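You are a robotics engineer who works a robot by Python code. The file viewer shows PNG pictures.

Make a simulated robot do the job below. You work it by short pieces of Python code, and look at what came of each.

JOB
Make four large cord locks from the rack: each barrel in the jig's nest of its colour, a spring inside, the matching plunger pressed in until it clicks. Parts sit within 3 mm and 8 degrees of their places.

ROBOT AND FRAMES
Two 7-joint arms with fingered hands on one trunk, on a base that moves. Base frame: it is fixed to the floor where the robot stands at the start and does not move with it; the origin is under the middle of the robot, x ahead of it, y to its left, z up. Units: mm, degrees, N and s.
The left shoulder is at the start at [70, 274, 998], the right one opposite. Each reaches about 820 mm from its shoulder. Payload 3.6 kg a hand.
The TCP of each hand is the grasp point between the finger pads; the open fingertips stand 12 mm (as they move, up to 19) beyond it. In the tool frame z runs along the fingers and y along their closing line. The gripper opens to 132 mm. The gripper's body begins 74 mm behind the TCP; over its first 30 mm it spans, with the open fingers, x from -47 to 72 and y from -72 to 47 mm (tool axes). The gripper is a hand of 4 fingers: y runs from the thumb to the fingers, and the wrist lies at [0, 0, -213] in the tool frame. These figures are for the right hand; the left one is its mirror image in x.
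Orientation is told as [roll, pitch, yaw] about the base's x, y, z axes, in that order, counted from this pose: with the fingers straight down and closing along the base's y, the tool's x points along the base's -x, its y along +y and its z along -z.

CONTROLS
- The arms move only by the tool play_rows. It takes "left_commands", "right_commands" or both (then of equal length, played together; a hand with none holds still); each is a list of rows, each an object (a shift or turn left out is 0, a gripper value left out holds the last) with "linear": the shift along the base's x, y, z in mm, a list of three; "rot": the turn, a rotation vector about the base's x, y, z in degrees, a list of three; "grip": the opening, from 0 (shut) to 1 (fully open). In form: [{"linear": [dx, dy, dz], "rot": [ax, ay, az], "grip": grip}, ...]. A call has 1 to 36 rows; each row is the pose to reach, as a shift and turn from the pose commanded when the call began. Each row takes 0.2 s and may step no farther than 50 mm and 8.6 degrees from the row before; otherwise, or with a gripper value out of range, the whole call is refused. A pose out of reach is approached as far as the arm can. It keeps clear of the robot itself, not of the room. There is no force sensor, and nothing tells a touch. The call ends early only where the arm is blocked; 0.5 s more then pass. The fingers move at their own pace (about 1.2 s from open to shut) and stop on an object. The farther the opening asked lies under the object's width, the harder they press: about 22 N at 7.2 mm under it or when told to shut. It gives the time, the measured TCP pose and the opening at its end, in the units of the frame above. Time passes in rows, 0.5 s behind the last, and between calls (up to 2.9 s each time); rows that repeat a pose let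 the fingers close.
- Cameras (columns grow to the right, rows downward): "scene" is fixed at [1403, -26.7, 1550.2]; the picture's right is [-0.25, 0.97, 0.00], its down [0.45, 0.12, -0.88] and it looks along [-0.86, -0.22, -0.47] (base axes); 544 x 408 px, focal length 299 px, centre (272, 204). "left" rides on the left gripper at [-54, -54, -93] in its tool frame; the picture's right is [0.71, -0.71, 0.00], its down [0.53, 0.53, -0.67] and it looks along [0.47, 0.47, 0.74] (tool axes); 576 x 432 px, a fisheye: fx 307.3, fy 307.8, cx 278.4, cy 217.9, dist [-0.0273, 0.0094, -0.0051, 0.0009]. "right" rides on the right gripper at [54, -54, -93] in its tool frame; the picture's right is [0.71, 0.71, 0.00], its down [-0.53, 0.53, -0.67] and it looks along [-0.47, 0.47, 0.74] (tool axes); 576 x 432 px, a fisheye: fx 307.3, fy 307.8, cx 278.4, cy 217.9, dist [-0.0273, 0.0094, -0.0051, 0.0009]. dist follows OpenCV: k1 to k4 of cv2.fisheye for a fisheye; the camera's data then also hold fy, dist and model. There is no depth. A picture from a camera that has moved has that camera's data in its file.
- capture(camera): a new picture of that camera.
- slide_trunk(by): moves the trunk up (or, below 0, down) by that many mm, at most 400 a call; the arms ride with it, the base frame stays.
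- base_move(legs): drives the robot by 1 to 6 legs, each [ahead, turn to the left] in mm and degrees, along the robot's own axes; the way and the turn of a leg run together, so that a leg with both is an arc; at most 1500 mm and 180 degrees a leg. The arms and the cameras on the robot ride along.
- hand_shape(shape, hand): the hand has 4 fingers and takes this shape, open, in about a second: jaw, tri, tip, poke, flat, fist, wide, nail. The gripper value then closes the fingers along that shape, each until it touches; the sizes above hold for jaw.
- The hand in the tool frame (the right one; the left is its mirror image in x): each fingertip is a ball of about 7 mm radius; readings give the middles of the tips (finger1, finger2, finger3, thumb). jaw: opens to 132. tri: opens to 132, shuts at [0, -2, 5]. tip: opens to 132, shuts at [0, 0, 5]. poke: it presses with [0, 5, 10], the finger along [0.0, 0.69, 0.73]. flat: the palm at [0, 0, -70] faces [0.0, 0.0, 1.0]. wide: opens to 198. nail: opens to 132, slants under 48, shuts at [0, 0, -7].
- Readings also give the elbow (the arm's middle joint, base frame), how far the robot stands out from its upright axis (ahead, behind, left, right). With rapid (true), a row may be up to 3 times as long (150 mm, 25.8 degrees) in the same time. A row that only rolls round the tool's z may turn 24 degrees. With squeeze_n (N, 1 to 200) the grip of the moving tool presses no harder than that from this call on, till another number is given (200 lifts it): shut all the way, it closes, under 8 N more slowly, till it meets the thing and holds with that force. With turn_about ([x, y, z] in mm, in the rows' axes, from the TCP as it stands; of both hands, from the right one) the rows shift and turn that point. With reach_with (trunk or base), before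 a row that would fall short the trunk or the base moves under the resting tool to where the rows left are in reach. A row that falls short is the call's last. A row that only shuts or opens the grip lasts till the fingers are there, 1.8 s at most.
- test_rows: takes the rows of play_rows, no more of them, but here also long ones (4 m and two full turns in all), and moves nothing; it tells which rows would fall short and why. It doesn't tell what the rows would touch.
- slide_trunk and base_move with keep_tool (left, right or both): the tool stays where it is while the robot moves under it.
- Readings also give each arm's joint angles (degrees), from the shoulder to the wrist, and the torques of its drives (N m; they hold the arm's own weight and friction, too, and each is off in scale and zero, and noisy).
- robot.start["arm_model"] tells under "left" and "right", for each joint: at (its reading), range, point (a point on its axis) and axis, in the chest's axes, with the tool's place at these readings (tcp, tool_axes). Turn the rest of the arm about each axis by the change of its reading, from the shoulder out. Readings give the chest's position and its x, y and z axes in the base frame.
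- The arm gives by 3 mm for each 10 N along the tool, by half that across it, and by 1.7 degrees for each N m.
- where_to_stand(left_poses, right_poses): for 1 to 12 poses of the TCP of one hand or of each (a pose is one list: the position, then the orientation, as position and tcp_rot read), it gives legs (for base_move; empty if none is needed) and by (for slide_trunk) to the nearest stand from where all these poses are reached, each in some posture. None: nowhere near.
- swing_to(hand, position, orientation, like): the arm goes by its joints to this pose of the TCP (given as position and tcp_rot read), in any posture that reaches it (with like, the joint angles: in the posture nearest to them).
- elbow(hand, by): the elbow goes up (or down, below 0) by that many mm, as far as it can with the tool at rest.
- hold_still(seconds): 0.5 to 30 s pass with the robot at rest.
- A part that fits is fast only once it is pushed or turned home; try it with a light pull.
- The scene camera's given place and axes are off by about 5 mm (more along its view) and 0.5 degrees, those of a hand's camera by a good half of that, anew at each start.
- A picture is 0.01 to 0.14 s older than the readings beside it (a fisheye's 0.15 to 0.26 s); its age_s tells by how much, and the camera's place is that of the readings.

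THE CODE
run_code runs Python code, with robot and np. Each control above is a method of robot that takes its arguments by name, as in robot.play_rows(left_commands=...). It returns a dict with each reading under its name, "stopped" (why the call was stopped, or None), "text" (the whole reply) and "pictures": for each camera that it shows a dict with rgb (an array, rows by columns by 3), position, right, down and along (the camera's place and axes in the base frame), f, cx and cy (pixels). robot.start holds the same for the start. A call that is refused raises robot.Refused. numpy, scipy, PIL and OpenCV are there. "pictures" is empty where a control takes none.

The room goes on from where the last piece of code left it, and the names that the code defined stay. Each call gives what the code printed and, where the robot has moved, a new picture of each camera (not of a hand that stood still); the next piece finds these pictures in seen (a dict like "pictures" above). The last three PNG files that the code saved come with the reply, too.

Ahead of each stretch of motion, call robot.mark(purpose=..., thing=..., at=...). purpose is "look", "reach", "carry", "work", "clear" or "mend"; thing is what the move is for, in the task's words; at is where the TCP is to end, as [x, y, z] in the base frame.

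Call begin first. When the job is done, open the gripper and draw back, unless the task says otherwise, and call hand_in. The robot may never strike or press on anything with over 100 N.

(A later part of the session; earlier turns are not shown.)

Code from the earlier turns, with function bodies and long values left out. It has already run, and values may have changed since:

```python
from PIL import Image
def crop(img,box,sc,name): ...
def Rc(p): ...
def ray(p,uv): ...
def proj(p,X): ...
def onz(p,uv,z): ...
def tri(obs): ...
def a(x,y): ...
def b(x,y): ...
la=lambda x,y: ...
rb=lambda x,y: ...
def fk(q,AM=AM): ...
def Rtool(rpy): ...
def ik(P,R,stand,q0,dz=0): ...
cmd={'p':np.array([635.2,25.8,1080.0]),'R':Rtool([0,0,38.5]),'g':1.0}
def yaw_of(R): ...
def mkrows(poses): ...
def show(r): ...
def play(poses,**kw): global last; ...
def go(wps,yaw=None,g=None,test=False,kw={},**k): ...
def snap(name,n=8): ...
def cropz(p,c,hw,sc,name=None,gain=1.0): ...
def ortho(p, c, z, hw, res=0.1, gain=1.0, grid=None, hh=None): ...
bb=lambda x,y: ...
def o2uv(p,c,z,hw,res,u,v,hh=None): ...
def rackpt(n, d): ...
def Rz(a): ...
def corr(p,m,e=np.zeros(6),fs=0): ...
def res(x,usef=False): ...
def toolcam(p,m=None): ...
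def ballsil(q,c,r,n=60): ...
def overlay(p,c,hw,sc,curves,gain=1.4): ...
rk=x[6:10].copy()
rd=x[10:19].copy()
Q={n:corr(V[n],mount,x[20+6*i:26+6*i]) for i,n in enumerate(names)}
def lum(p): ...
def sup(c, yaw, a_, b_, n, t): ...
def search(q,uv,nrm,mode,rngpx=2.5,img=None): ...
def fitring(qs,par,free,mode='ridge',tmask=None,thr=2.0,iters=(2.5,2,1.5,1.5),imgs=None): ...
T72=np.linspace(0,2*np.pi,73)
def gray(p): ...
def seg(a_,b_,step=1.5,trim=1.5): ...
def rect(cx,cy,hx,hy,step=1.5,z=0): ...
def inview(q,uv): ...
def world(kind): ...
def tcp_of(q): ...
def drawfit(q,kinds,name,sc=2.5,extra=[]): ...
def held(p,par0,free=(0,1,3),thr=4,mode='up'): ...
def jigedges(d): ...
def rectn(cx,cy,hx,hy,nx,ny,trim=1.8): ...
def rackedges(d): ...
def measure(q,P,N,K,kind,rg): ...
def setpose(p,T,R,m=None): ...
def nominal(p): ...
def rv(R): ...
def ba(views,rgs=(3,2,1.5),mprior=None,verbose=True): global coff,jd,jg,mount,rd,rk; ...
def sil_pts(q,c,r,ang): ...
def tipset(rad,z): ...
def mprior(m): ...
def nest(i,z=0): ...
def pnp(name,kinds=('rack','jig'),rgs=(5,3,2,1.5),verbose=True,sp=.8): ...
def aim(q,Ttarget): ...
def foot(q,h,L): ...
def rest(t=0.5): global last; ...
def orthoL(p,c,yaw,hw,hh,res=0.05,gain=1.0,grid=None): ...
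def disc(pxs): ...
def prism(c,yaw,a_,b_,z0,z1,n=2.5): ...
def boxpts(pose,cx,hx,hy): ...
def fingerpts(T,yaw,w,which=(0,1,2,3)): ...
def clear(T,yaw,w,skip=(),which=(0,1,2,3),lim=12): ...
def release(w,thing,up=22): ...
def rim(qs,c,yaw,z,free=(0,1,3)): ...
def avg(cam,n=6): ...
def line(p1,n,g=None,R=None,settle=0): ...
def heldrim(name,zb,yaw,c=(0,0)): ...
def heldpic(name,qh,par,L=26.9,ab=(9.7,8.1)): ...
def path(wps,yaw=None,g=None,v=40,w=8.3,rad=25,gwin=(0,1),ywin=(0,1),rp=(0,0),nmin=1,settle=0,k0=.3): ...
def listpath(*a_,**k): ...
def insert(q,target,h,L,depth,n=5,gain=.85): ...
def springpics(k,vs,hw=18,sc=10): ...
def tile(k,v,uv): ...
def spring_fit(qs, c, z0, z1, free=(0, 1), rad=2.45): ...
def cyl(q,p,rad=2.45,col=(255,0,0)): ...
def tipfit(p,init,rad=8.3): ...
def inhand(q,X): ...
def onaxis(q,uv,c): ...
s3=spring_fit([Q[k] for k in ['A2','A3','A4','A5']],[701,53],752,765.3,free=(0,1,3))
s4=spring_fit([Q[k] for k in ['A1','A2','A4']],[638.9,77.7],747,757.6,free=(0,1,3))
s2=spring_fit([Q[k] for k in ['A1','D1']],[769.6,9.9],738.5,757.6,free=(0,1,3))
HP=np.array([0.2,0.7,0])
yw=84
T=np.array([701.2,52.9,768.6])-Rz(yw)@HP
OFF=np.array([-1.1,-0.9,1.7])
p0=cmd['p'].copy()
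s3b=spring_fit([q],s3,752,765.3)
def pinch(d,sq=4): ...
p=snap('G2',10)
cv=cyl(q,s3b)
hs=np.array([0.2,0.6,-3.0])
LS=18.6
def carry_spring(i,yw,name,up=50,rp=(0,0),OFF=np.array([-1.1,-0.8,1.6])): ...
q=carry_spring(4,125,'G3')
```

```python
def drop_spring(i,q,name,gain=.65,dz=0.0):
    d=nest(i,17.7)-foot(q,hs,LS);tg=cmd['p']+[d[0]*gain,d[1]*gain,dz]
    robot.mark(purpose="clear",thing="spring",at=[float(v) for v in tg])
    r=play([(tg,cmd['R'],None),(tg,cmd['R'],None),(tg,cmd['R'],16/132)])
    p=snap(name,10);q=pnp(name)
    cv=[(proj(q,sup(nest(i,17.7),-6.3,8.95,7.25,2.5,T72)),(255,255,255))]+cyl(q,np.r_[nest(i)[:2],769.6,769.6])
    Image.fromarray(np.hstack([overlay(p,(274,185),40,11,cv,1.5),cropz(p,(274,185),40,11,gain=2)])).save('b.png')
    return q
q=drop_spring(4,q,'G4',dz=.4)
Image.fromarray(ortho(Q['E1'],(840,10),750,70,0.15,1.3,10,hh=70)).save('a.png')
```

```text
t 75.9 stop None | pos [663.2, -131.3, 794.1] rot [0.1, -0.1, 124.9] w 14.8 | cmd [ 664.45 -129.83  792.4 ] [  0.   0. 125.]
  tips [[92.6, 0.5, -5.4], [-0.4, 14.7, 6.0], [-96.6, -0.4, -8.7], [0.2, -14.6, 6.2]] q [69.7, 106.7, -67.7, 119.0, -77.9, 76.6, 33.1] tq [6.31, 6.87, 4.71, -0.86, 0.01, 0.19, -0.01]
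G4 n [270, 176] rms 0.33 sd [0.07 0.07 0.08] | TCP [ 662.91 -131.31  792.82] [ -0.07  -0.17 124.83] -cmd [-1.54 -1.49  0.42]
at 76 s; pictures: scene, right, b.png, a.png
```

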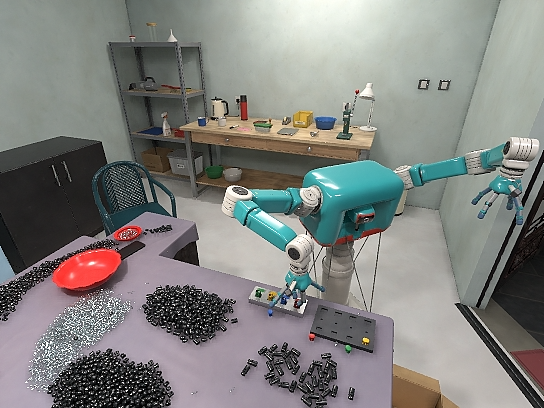

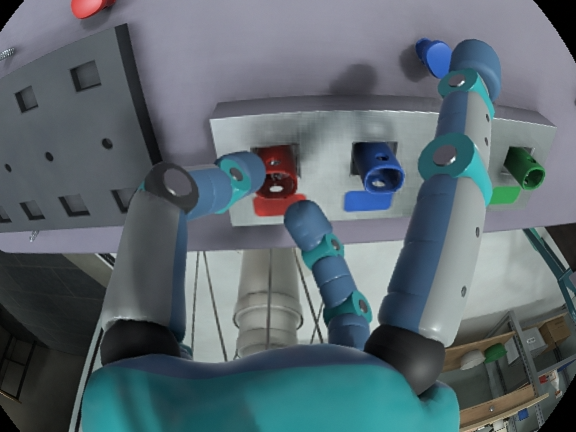

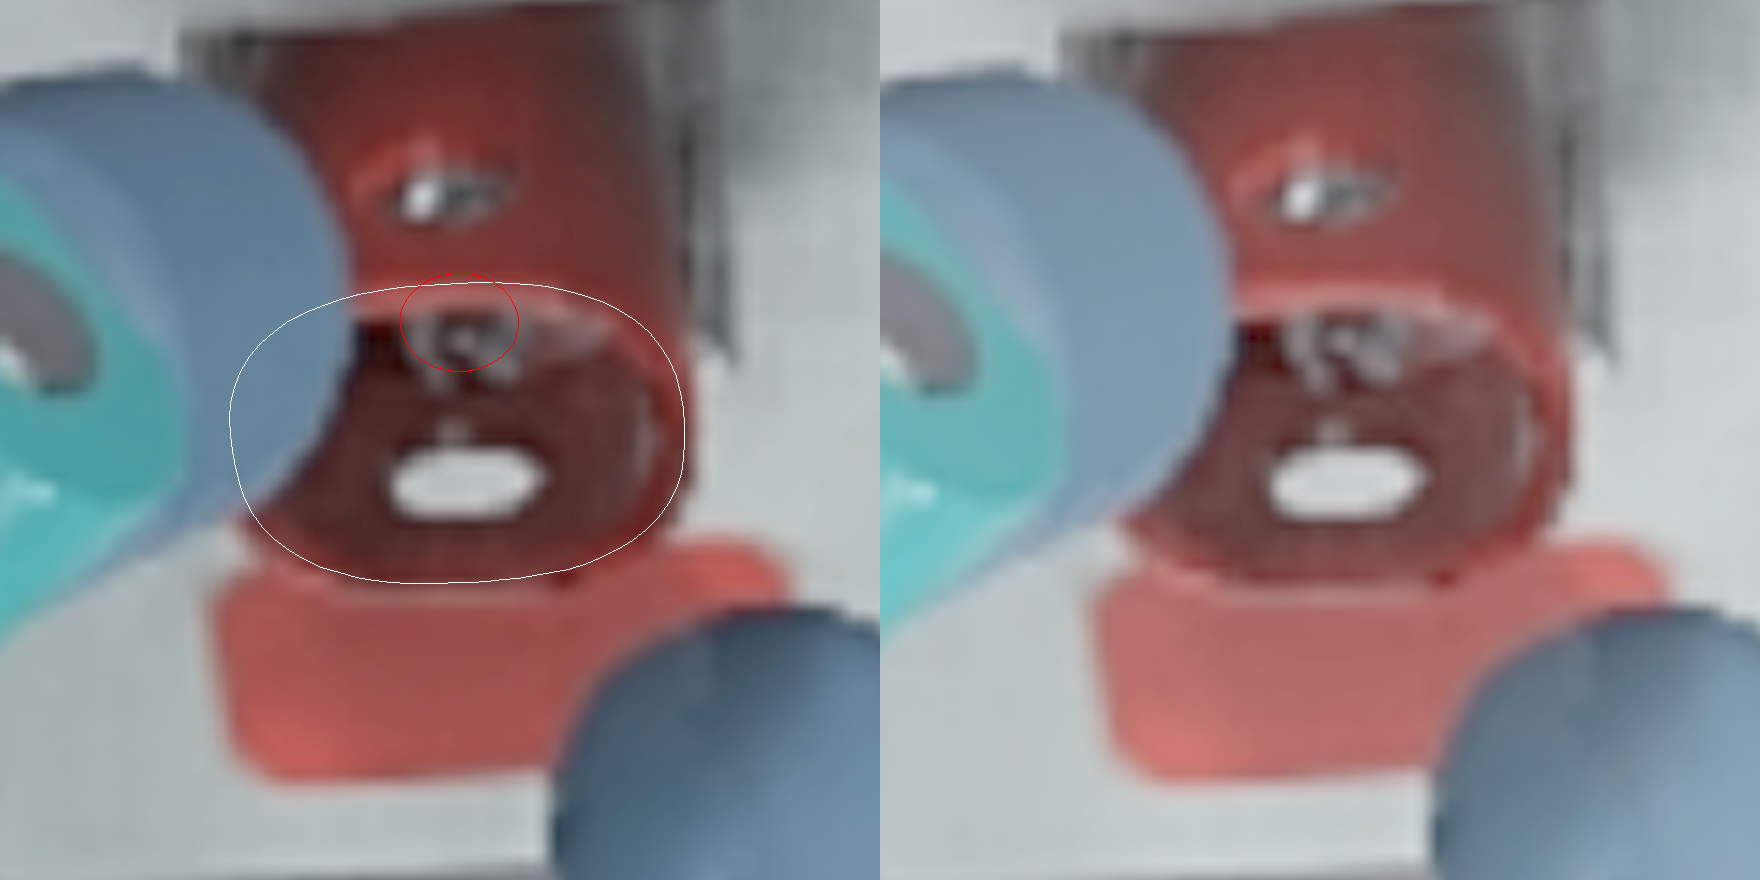

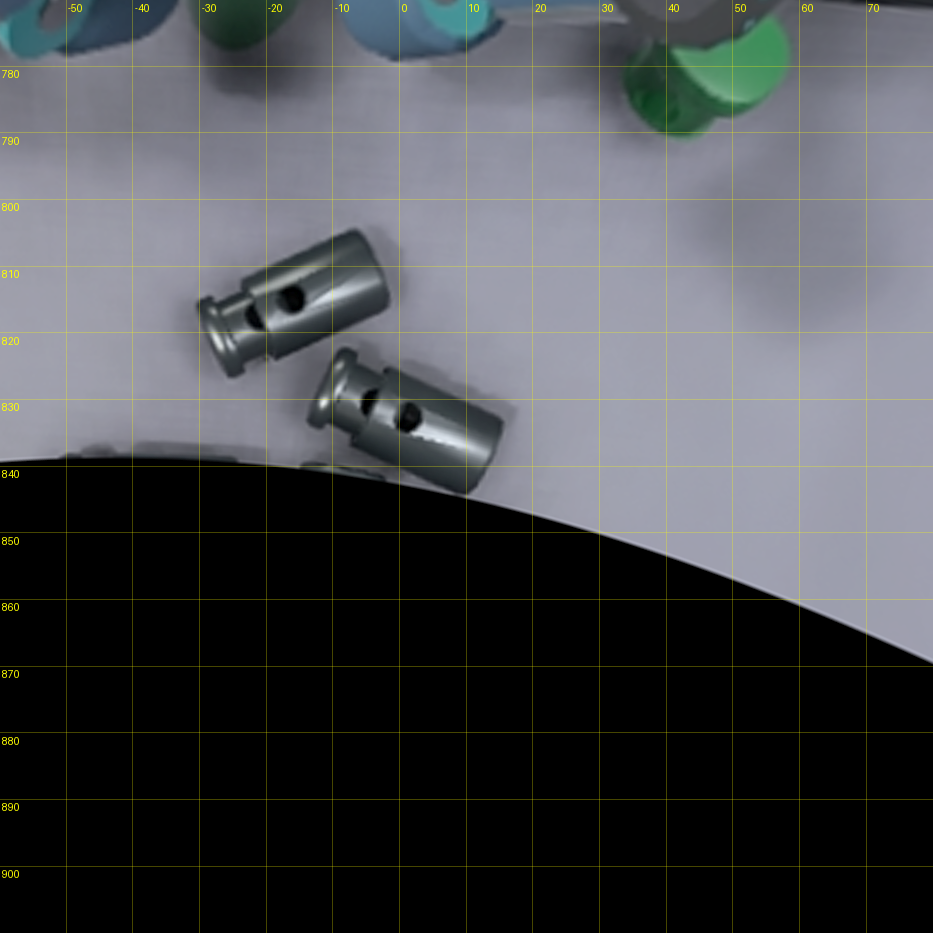

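```python
Image.fromarray(np.hstack([ortho(Q[v],(820,20),747,70,0.2,1.3,10,hh=90) for v in ('R2','A1')])).save('a.png')
```

```text
at 76 s; pictures: a.png
```

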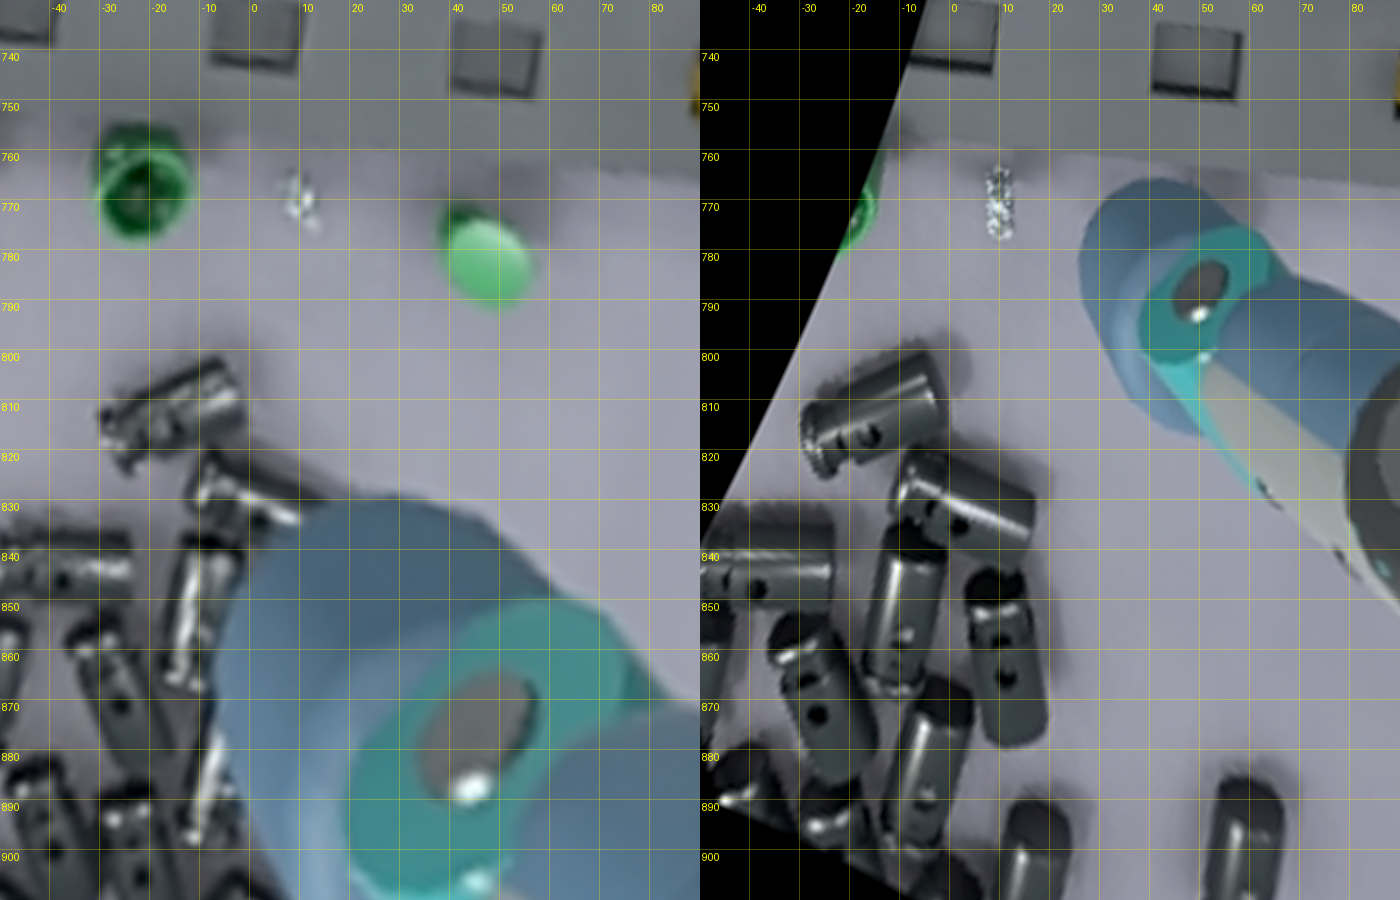

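```python
HP=np.array([0.3,0.7,0]);yw=184
T=np.array([769.9,9.9,762.0])-Rz(yw)@HP
OFF=np.array([-1.0,-0.6,1.4])
p0=cmd['p'].copy()
robot.mark(purpose="reach",thing="spring",at=[float(v) for v in T])
wps=[p0+[0,0,14],T-OFF+[0,0,34],T-OFF];kw_=dict(yaw=yw,v=36,rad=12,ywin=(.05,.6),settle=1)
listpath(wps,**kw_)
r=go(wps,**kw_)
p=snap('H1',12);q=pnp('H1')
s2b=spring_fit([q],s2,738.5,757.4);print(s2b,inhand(q,np.r_[s2b[:2],757.4]))
drawfit(q,['rack'],'a.png',extra=cyl(q,s2b)+cyl(q,s4))
Image.fromarray(overlay(p,(274,190),40,11,cyl(q,s2b),1.5)).save('b.png')
```

```text
14 [([668, -125, 805], 128), ([680, -109, 805], 136), ([694, -91, 803], 144), ([709, -71, 801], 153), ([724, -50, 800], 161), ([740, -30, 798], 169), ([754, -12, 797], 177), ([766, 5, 795], -176), ([771, 11, 783], -176), ([771, 11, 771], -176), ([771, 11, 764], -176), ([771, 11, 761], -176), ([771, 11, 761], -176), ([771, 11, 761], -176)]
every row is in reach
t 78.9 stop None | pos [770.3, 9.6, 762.9] rot [0.1, -0.1, -175.9] w 14.2 | cmd [771.15  11.22 760.6 ] [   0.    0. -176.]
  tips [[96.5, 0.4, -9.7], [0.5, 14.3, 6.3], [-94.2, 0.1, -8.1], [0.2, -14.6, 6.2]] q [78.5, 72.5, -69.7, 81.2, -86.0, 85.4, -29.9] tq [12.31, 6.21, 5.47, 0.07, -0.04, 0.16, 0.06]
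H1 n [336, 0] rms 0.41 sd [0.08 0.09 0.11] | TCP [771.     9.83 761.98] [   0.15   -0.16 -176.03] -cmd [-0.15 -1.39  1.38]
[769.68   9.77 738.5  757.4 ] [ 1.31 -0.04 -4.59]
at 79 s; pictures: scene, right, a.png, b.png
```

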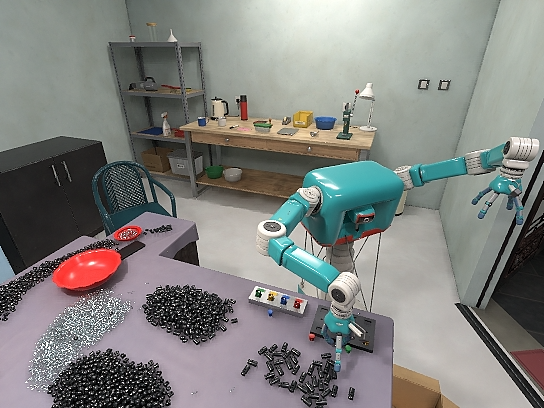

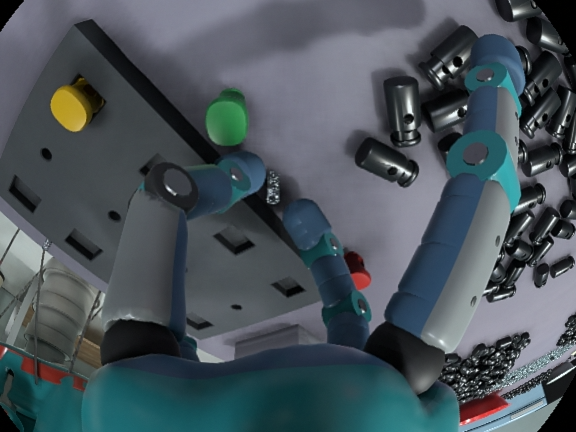

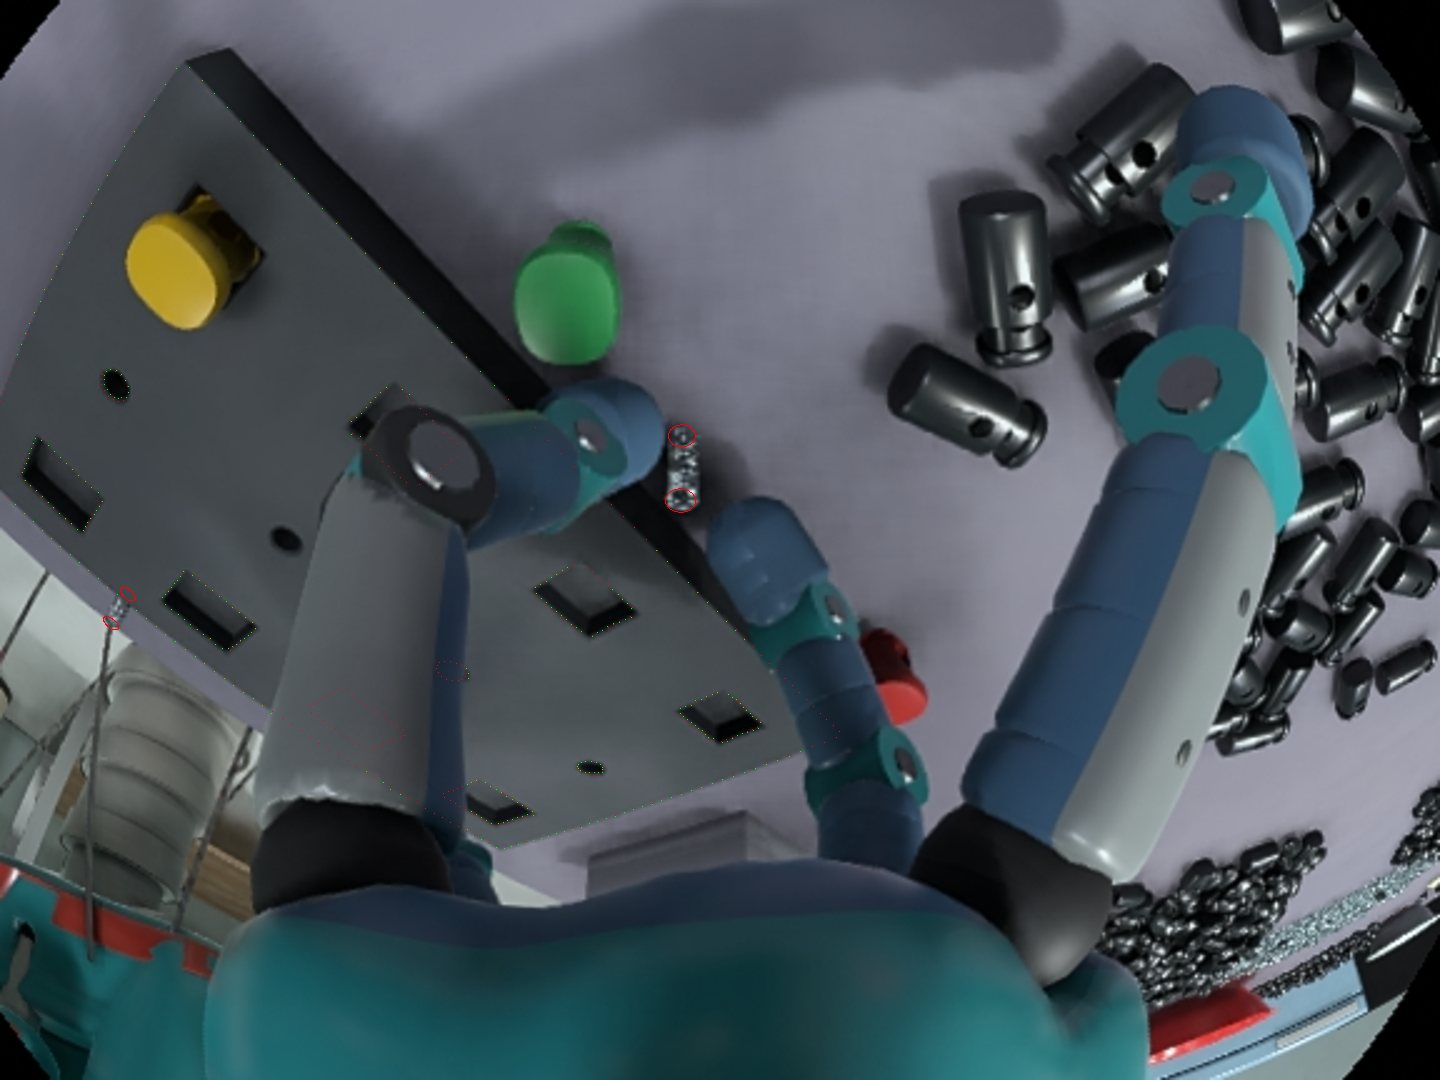

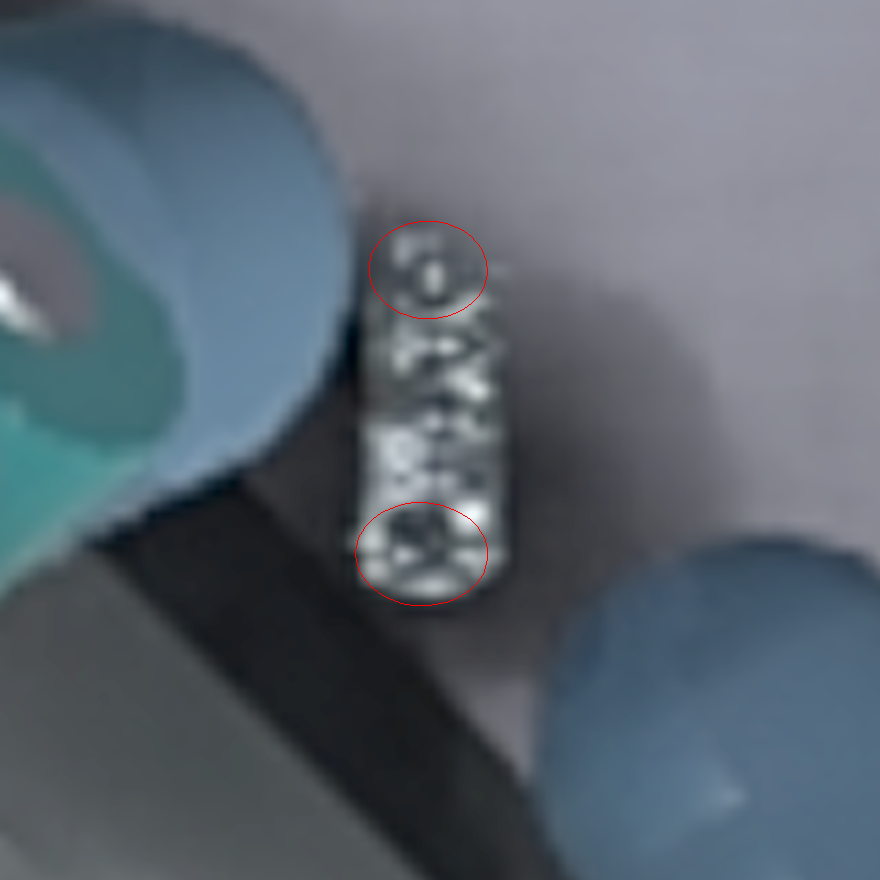

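```python
tg=cmd['p']+Rz(184)@[0.6,-0.35,0]+[0,0,-0.7]
R_=cmd['R']
r=play([(tg,R_,None),(tg,R_,None),(tg,R_,0.0),(tg+[0,0,2],R_,0.0),(tg+[0,0,8],R_,0.0),(tg+[0,0,16],R_,0.0)],squeeze_n=4)
p=snap('H2',10);q=pnp('H2')
Image.fromarray(np.hstack([overlay(p,(274,180),45,10,cyl(q,s2b),1.5),cropz(p,(274,180),45,10,gain=1.5)])).save('b.png')
```

```text
t 81.2 stop None | pos [769.9, 10.5, 777.9] rot [0.1, -0.1, -176.0] w 0.1 | cmd [770.53  11.53 775.9 ] [   0.    0. -176.]
  tips [[84.2, -0.3, -0.1], [-0.1, 8.3, 5.3], [-83.0, -0.2, 0.2], [-1.2, -7.3, 6.2]] q [79.8, 73.0, -69.1, 81.3, -85.4, 87.1, -29.7] tq [13.37, 6.1, 5.16, -0.39, 0.04, 0.25, 0.08]
H2 n [332, 20] rms 0.36 sd [0.08 0.1  0.13] | TCP [770.41  10.85 776.17] [   0.15   -0.1  -176.06] -cmd [-0.11 -0.68  0.27]
at 81 s; pictures: scene, right, b.png
```

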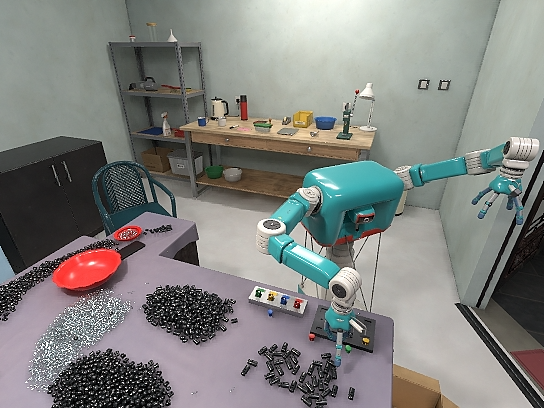

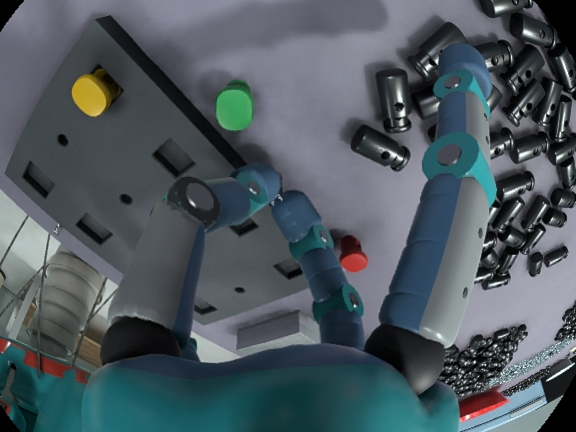

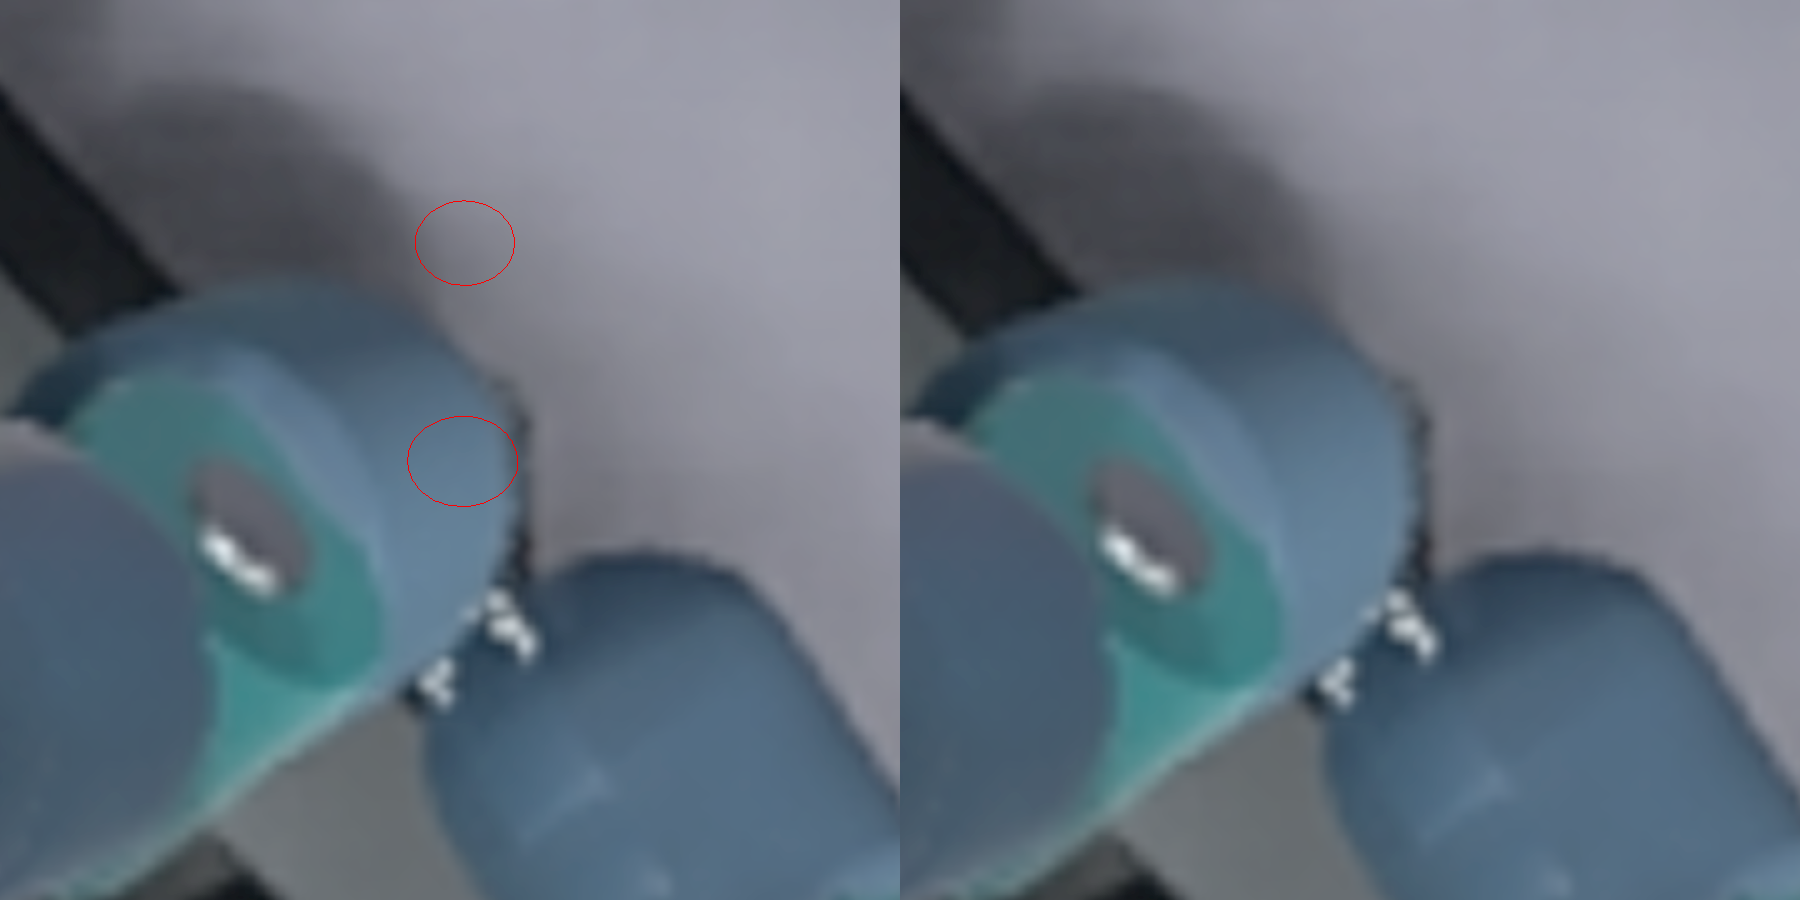

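```python
hs=np.array([0.1,0.8,-3.6])
q=carry_spring(2,174,'H3',up=38,OFF=np.array([-1.0,-1.6,1.0]))
```

```text
t 85.1 stop None | pos [651.6, -226.2, 795.4] rot [0.1, -0.2, 174.0] w 0.1 | cmd [ 652.97 -224.69  792.6 ] [  0.   0. 174.]
  tips [[83.8, -0.1, 0.3], [-0.1, 8.3, 5.3], [-82.4, -0.6, 0.3], [-1.2, -7.3, 6.2]] q [65.9, 123.3, -74.2, 121.3, -73.0, 68.5, -32.5] tq [3.69, 6.87, 4.29, -1.24, 0.0, 0.26, 0.01]
H3 n [0, 192] rms 0.23 sd [0.08 0.1  0.12] | TCP [ 651.52 -226.02  793.18] [  0.18  -0.13 174.  ] -cmd [-1.45 -1.33  0.58]
foot-rim [-0.51  0.21 -6.81]
at 85 s; pictures: scene, right, b.png
```

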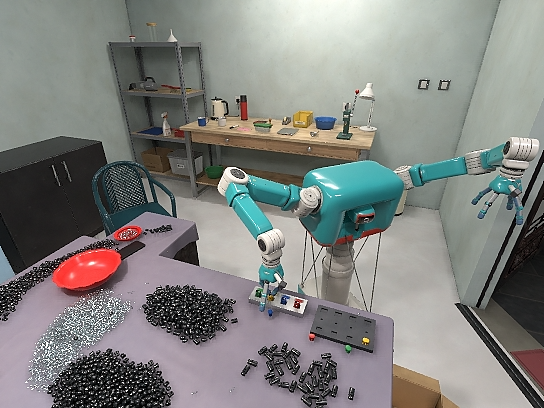

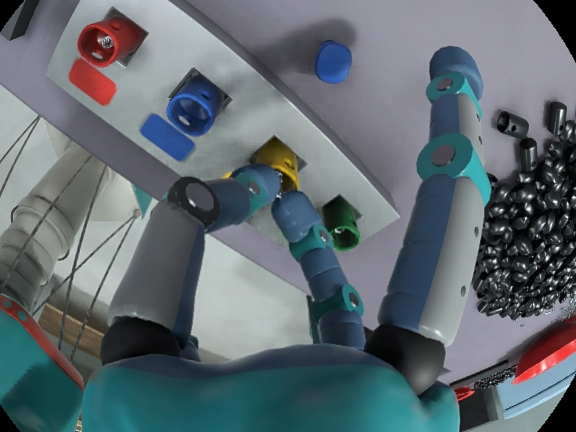

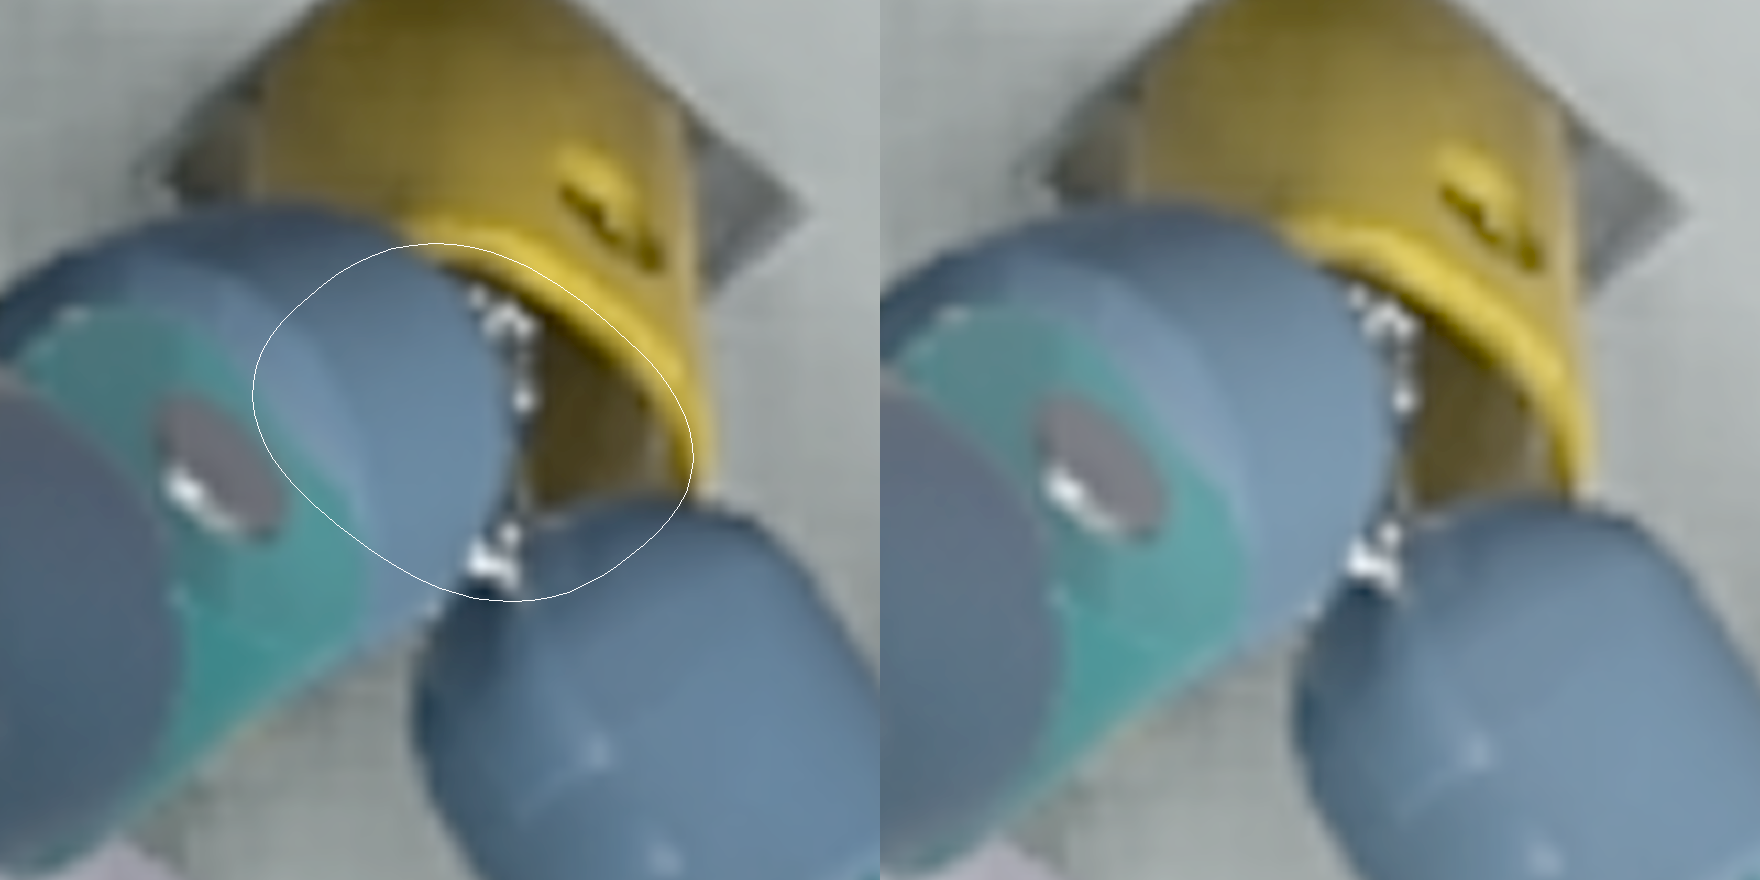

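```python
robot.mark(purpose="clear",thing="spring",at=[651.5,-226,793])
r=play([(cmd['p'],cmd['R'],16/132)])
p=snap('H4',12);q=pnp('H4')
ims=[overlay(p,proj(q,nest(i,14)),28,10,[(proj(q,sup(nest(i,17.7),-6.3,8.95,7.25,2.5,T72)),(255,255,255))]*0+cyl(q,np.r_[nest(i)[:2],769.6,769.6]),1.7) for i in (4,2,1)]
Image.fromarray(np.hstack(ims)).save('b.png')
# last spring: gap to the rack
s4=spring_fit([Q[k] for k in ['A1','A2','A4','H1','H2','G3']],[638.3,77.7],753,757.4,free=(0,1,3));print(s4,Rz(-rk[3])@(np.r_[s4[:2],0]-rk[:3]*[1,1,0]),rd[7])
ims=[overlay(Q[v],proj(Q[v],[638.3,77.7,753]),16,14,cyl(Q[v],[638.3,77.7,752,757.4])+[(proj(Q[v],np.array([[-rd[7],y,0] for y in (25,42,60)])@Rz(rk[3]).T+rk[:3]),(0,255,0))],1.3) for v in ['R2','A1','A2','A4','H1','H2','G3','G4']]
Image.fromarray(np.vstack([np.hstack(ims[:4]),np.hstack(ims[4:])])).save('a.png')
```

```text
t 86.6 stop None | pos [651.7, -226.2, 795.6] rot [0.1, -0.1, 174.0] w 15.2 | cmd [ 652.97 -224.69  792.6 ] [  0.   0. 174.]
  tips [[95.7, 0.6, -8.4], [-0.3, 15.4, 5.2], [-95.5, 0.6, -8.6], [0.4, -14.8, 5.9]] q [65.9, 123.3, -74.2, 121.3, -73.0, 68.5, -32.5] tq [3.17, 6.57, 4.27, -1.18, -0.01, 0.19, 0.01]
H4 n [0, 211] rms 0.25 sd [0.08 0.1  0.12] | TCP [ 651.59 -226.19  793.54] [  0.18  -0.09 173.99] -cmd [-1.39 -1.5   0.94]
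[639.28  77.57 753.   758.31] [-63.91  42.13   0.  ] 60.18802690224681
at 87 s; pictures: scene, right, b.png, a.png
```

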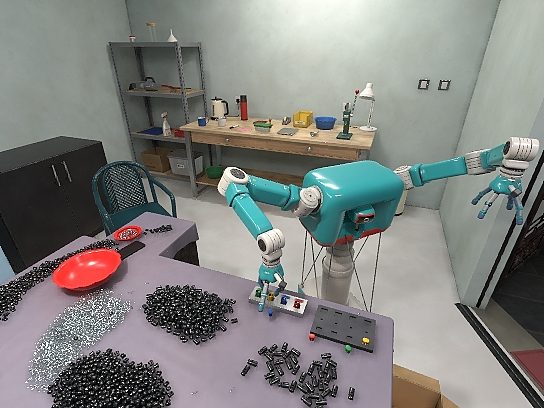

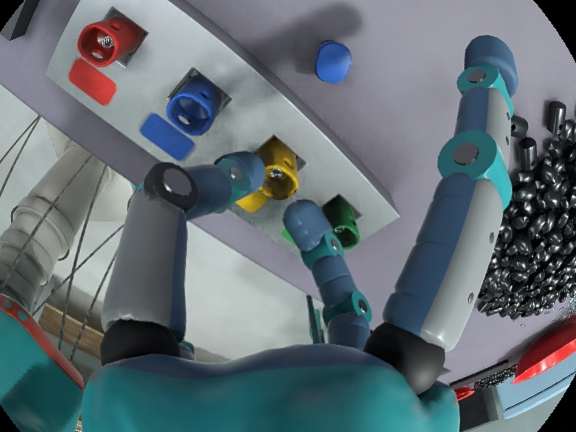

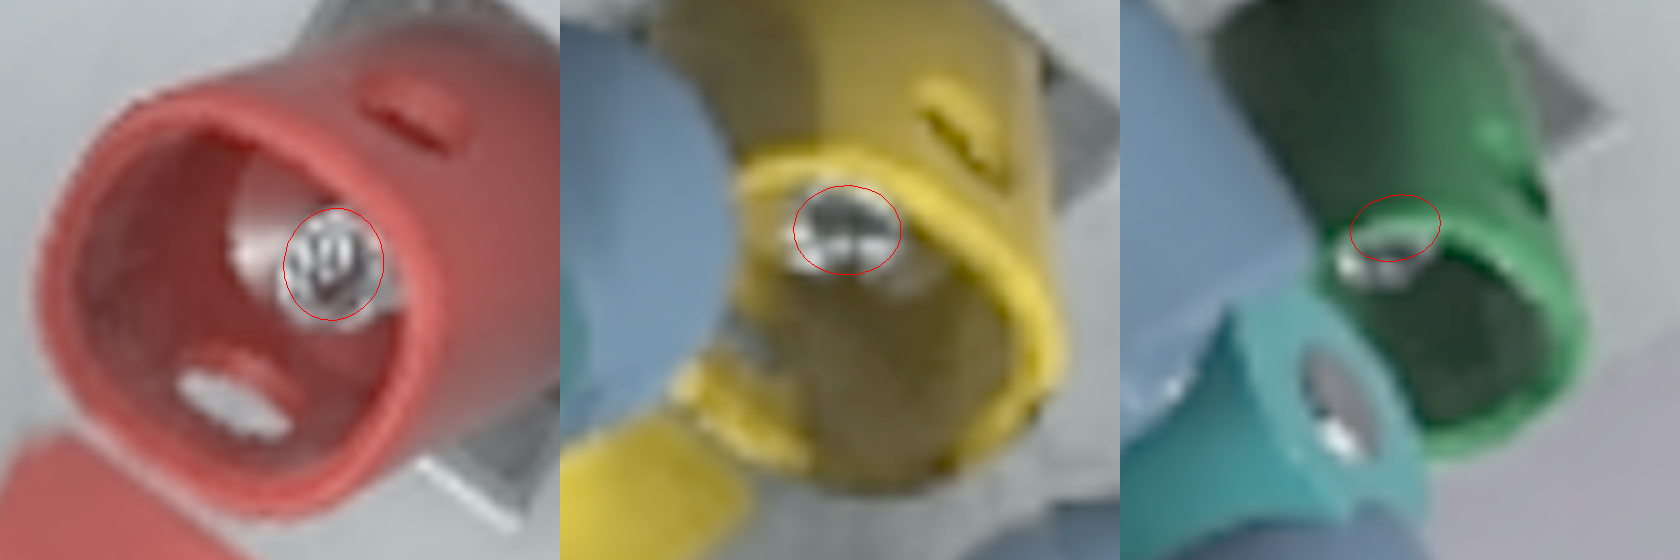

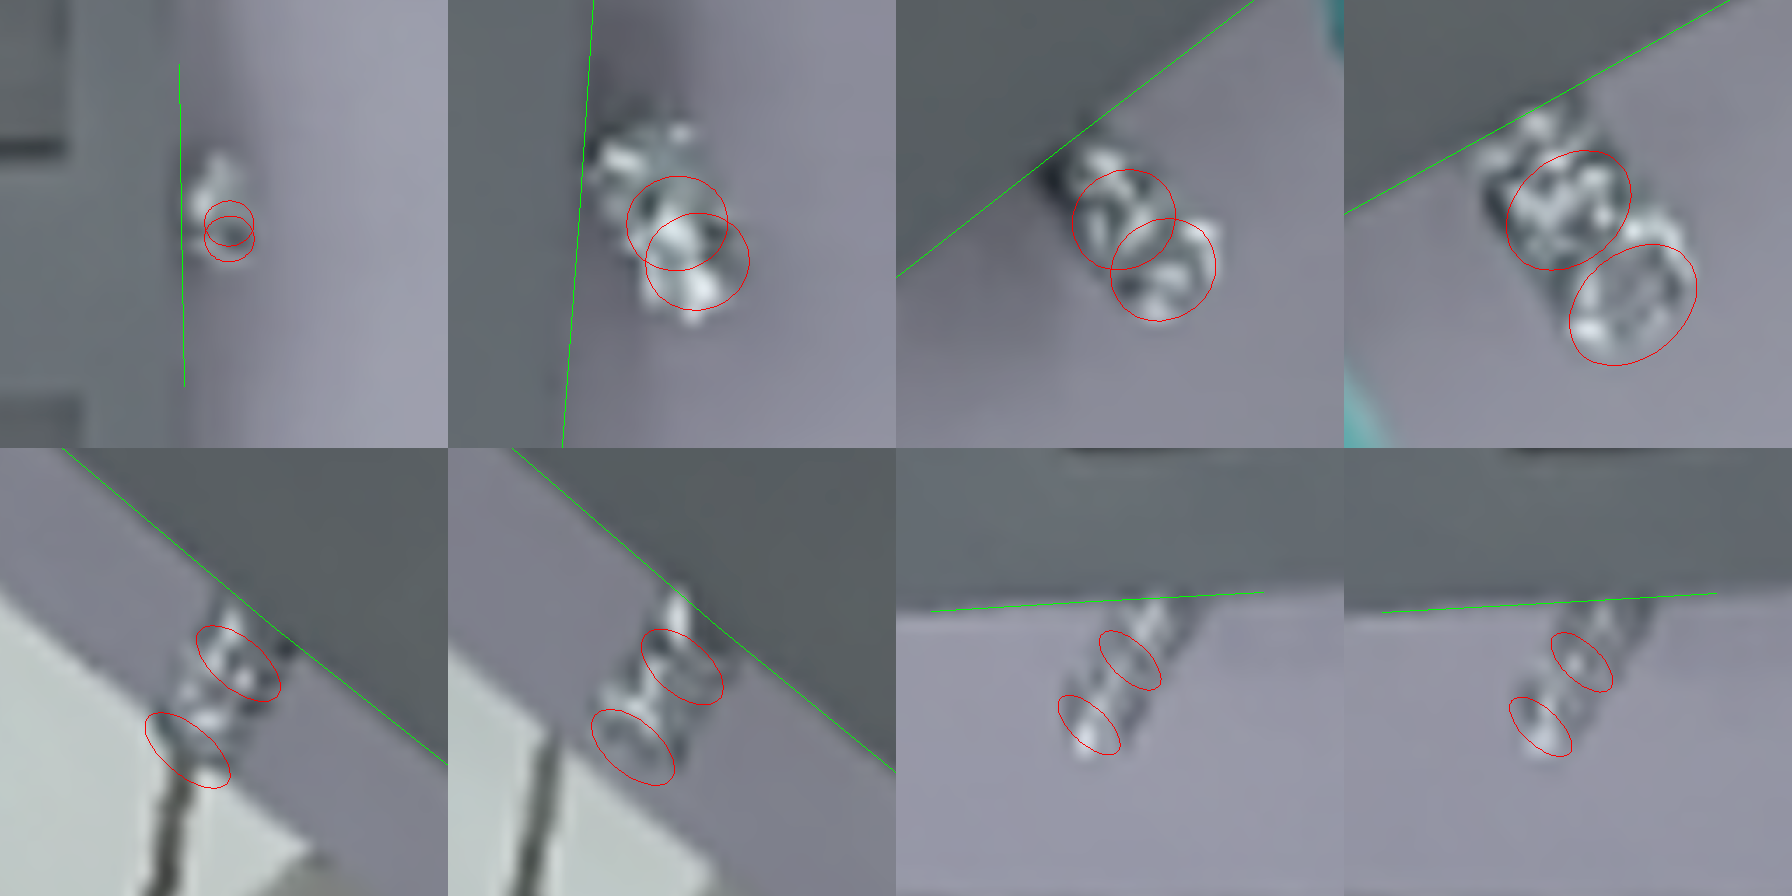

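```python
def rloc(X): return Rz(-rk[3])@(np.array(X)-rk[:3])
def rw(L): return Rz(rk[3])@np.array(L)+rk[:3]
yw=173.7
T=rw([-65.9,42.1+0.7,0])*[1,1,0]+[0,0,768]
OFF=np.array([-0.9,-0.5,1.2])
p0=cmd['p'].copy()
robot.mark(purpose="reach",thing="spring",at=[float(v) for v in T-[0,0,5]])
wps=[p0+[0,0,14],T-OFF+[0,0,30],T-OFF];kw_=dict(yaw=yw,v=45,rad=12,settle=1)
listpath(wps,**kw_)
r=go(wps,**kw_)
p=snap('I1',16);q=pnp('I1')
s4b=spring_fit([q],[638.8,77.6],751,757.7);print(s4b,rloc(np.r_[s4b[:2],757.7]),inhand(q,np.r_[s4b[:2],757.7]),'TCP',rloc(q['T']))
drawfit(q,['rack'],'a.png',extra=cyl(q,s4b))
edge=lambda q:[(proj(q,np.array([rw([-rd[7],y,0]) for y in np.linspace(20,65,10)])),(0,255,0))]
Image.fromarray(np.hstack([overlay(p,(274,190),40,11,cyl(q,s4b)+edge(q),1.5),cropz(p,(274,190),40,11,gain=1.5)])).save('b.png')
```

```text
13 [([652, -207, 806], 174), ([650, -172, 805], 174), ([649, -133, 804], 174), ([646, -90, 802], 174), ([644, -46, 801], 174), ([642, -5, 800], 174), ([641, 32, 798], 174), ([639, 63, 797], 174), ([638, 79, 787], 174), ([638, 79, 773], 174), ([638, 79, 768], 174), ([638, 79, 767], 174), ([638, 79, 767], 174)]
every row is in reach
t 89.5 stop None | pos [637.2, 78.3, 768.9] rot [0.1, -0.1, 174.0] w 15.2 | cmd [638.27  78.96 766.8 ] [  0.    0.  173.7]
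  tips [[95.7, 0.6, -8.4], [-0.3, 15.4, 5.2], [-95.8, 0.5, -9.3], [0.4, -14.8, 5.9]] q [82.8, 68.5, -70.8, 105.0, -87.0, 85.8, 8.8] tq [11.75, 5.39, 5.36, -0.26, -0.02, 0.22, -0.05]
I1 n [266, 169] rms 0.34 sd [0.07 0.07 0.14] | TCP [637.28  78.77 767.45] [  0.17  -0.24 174.05] -cmd [-1.   -0.19  0.65]
[638.52  77.74 751.   757.7 ] [-64.68  42.22   5.81] [-1.39  0.86 -9.75] TCP [-66.03  43.1   15.57]
at 90 s; pictures: scene, right, a.png, b.png
```

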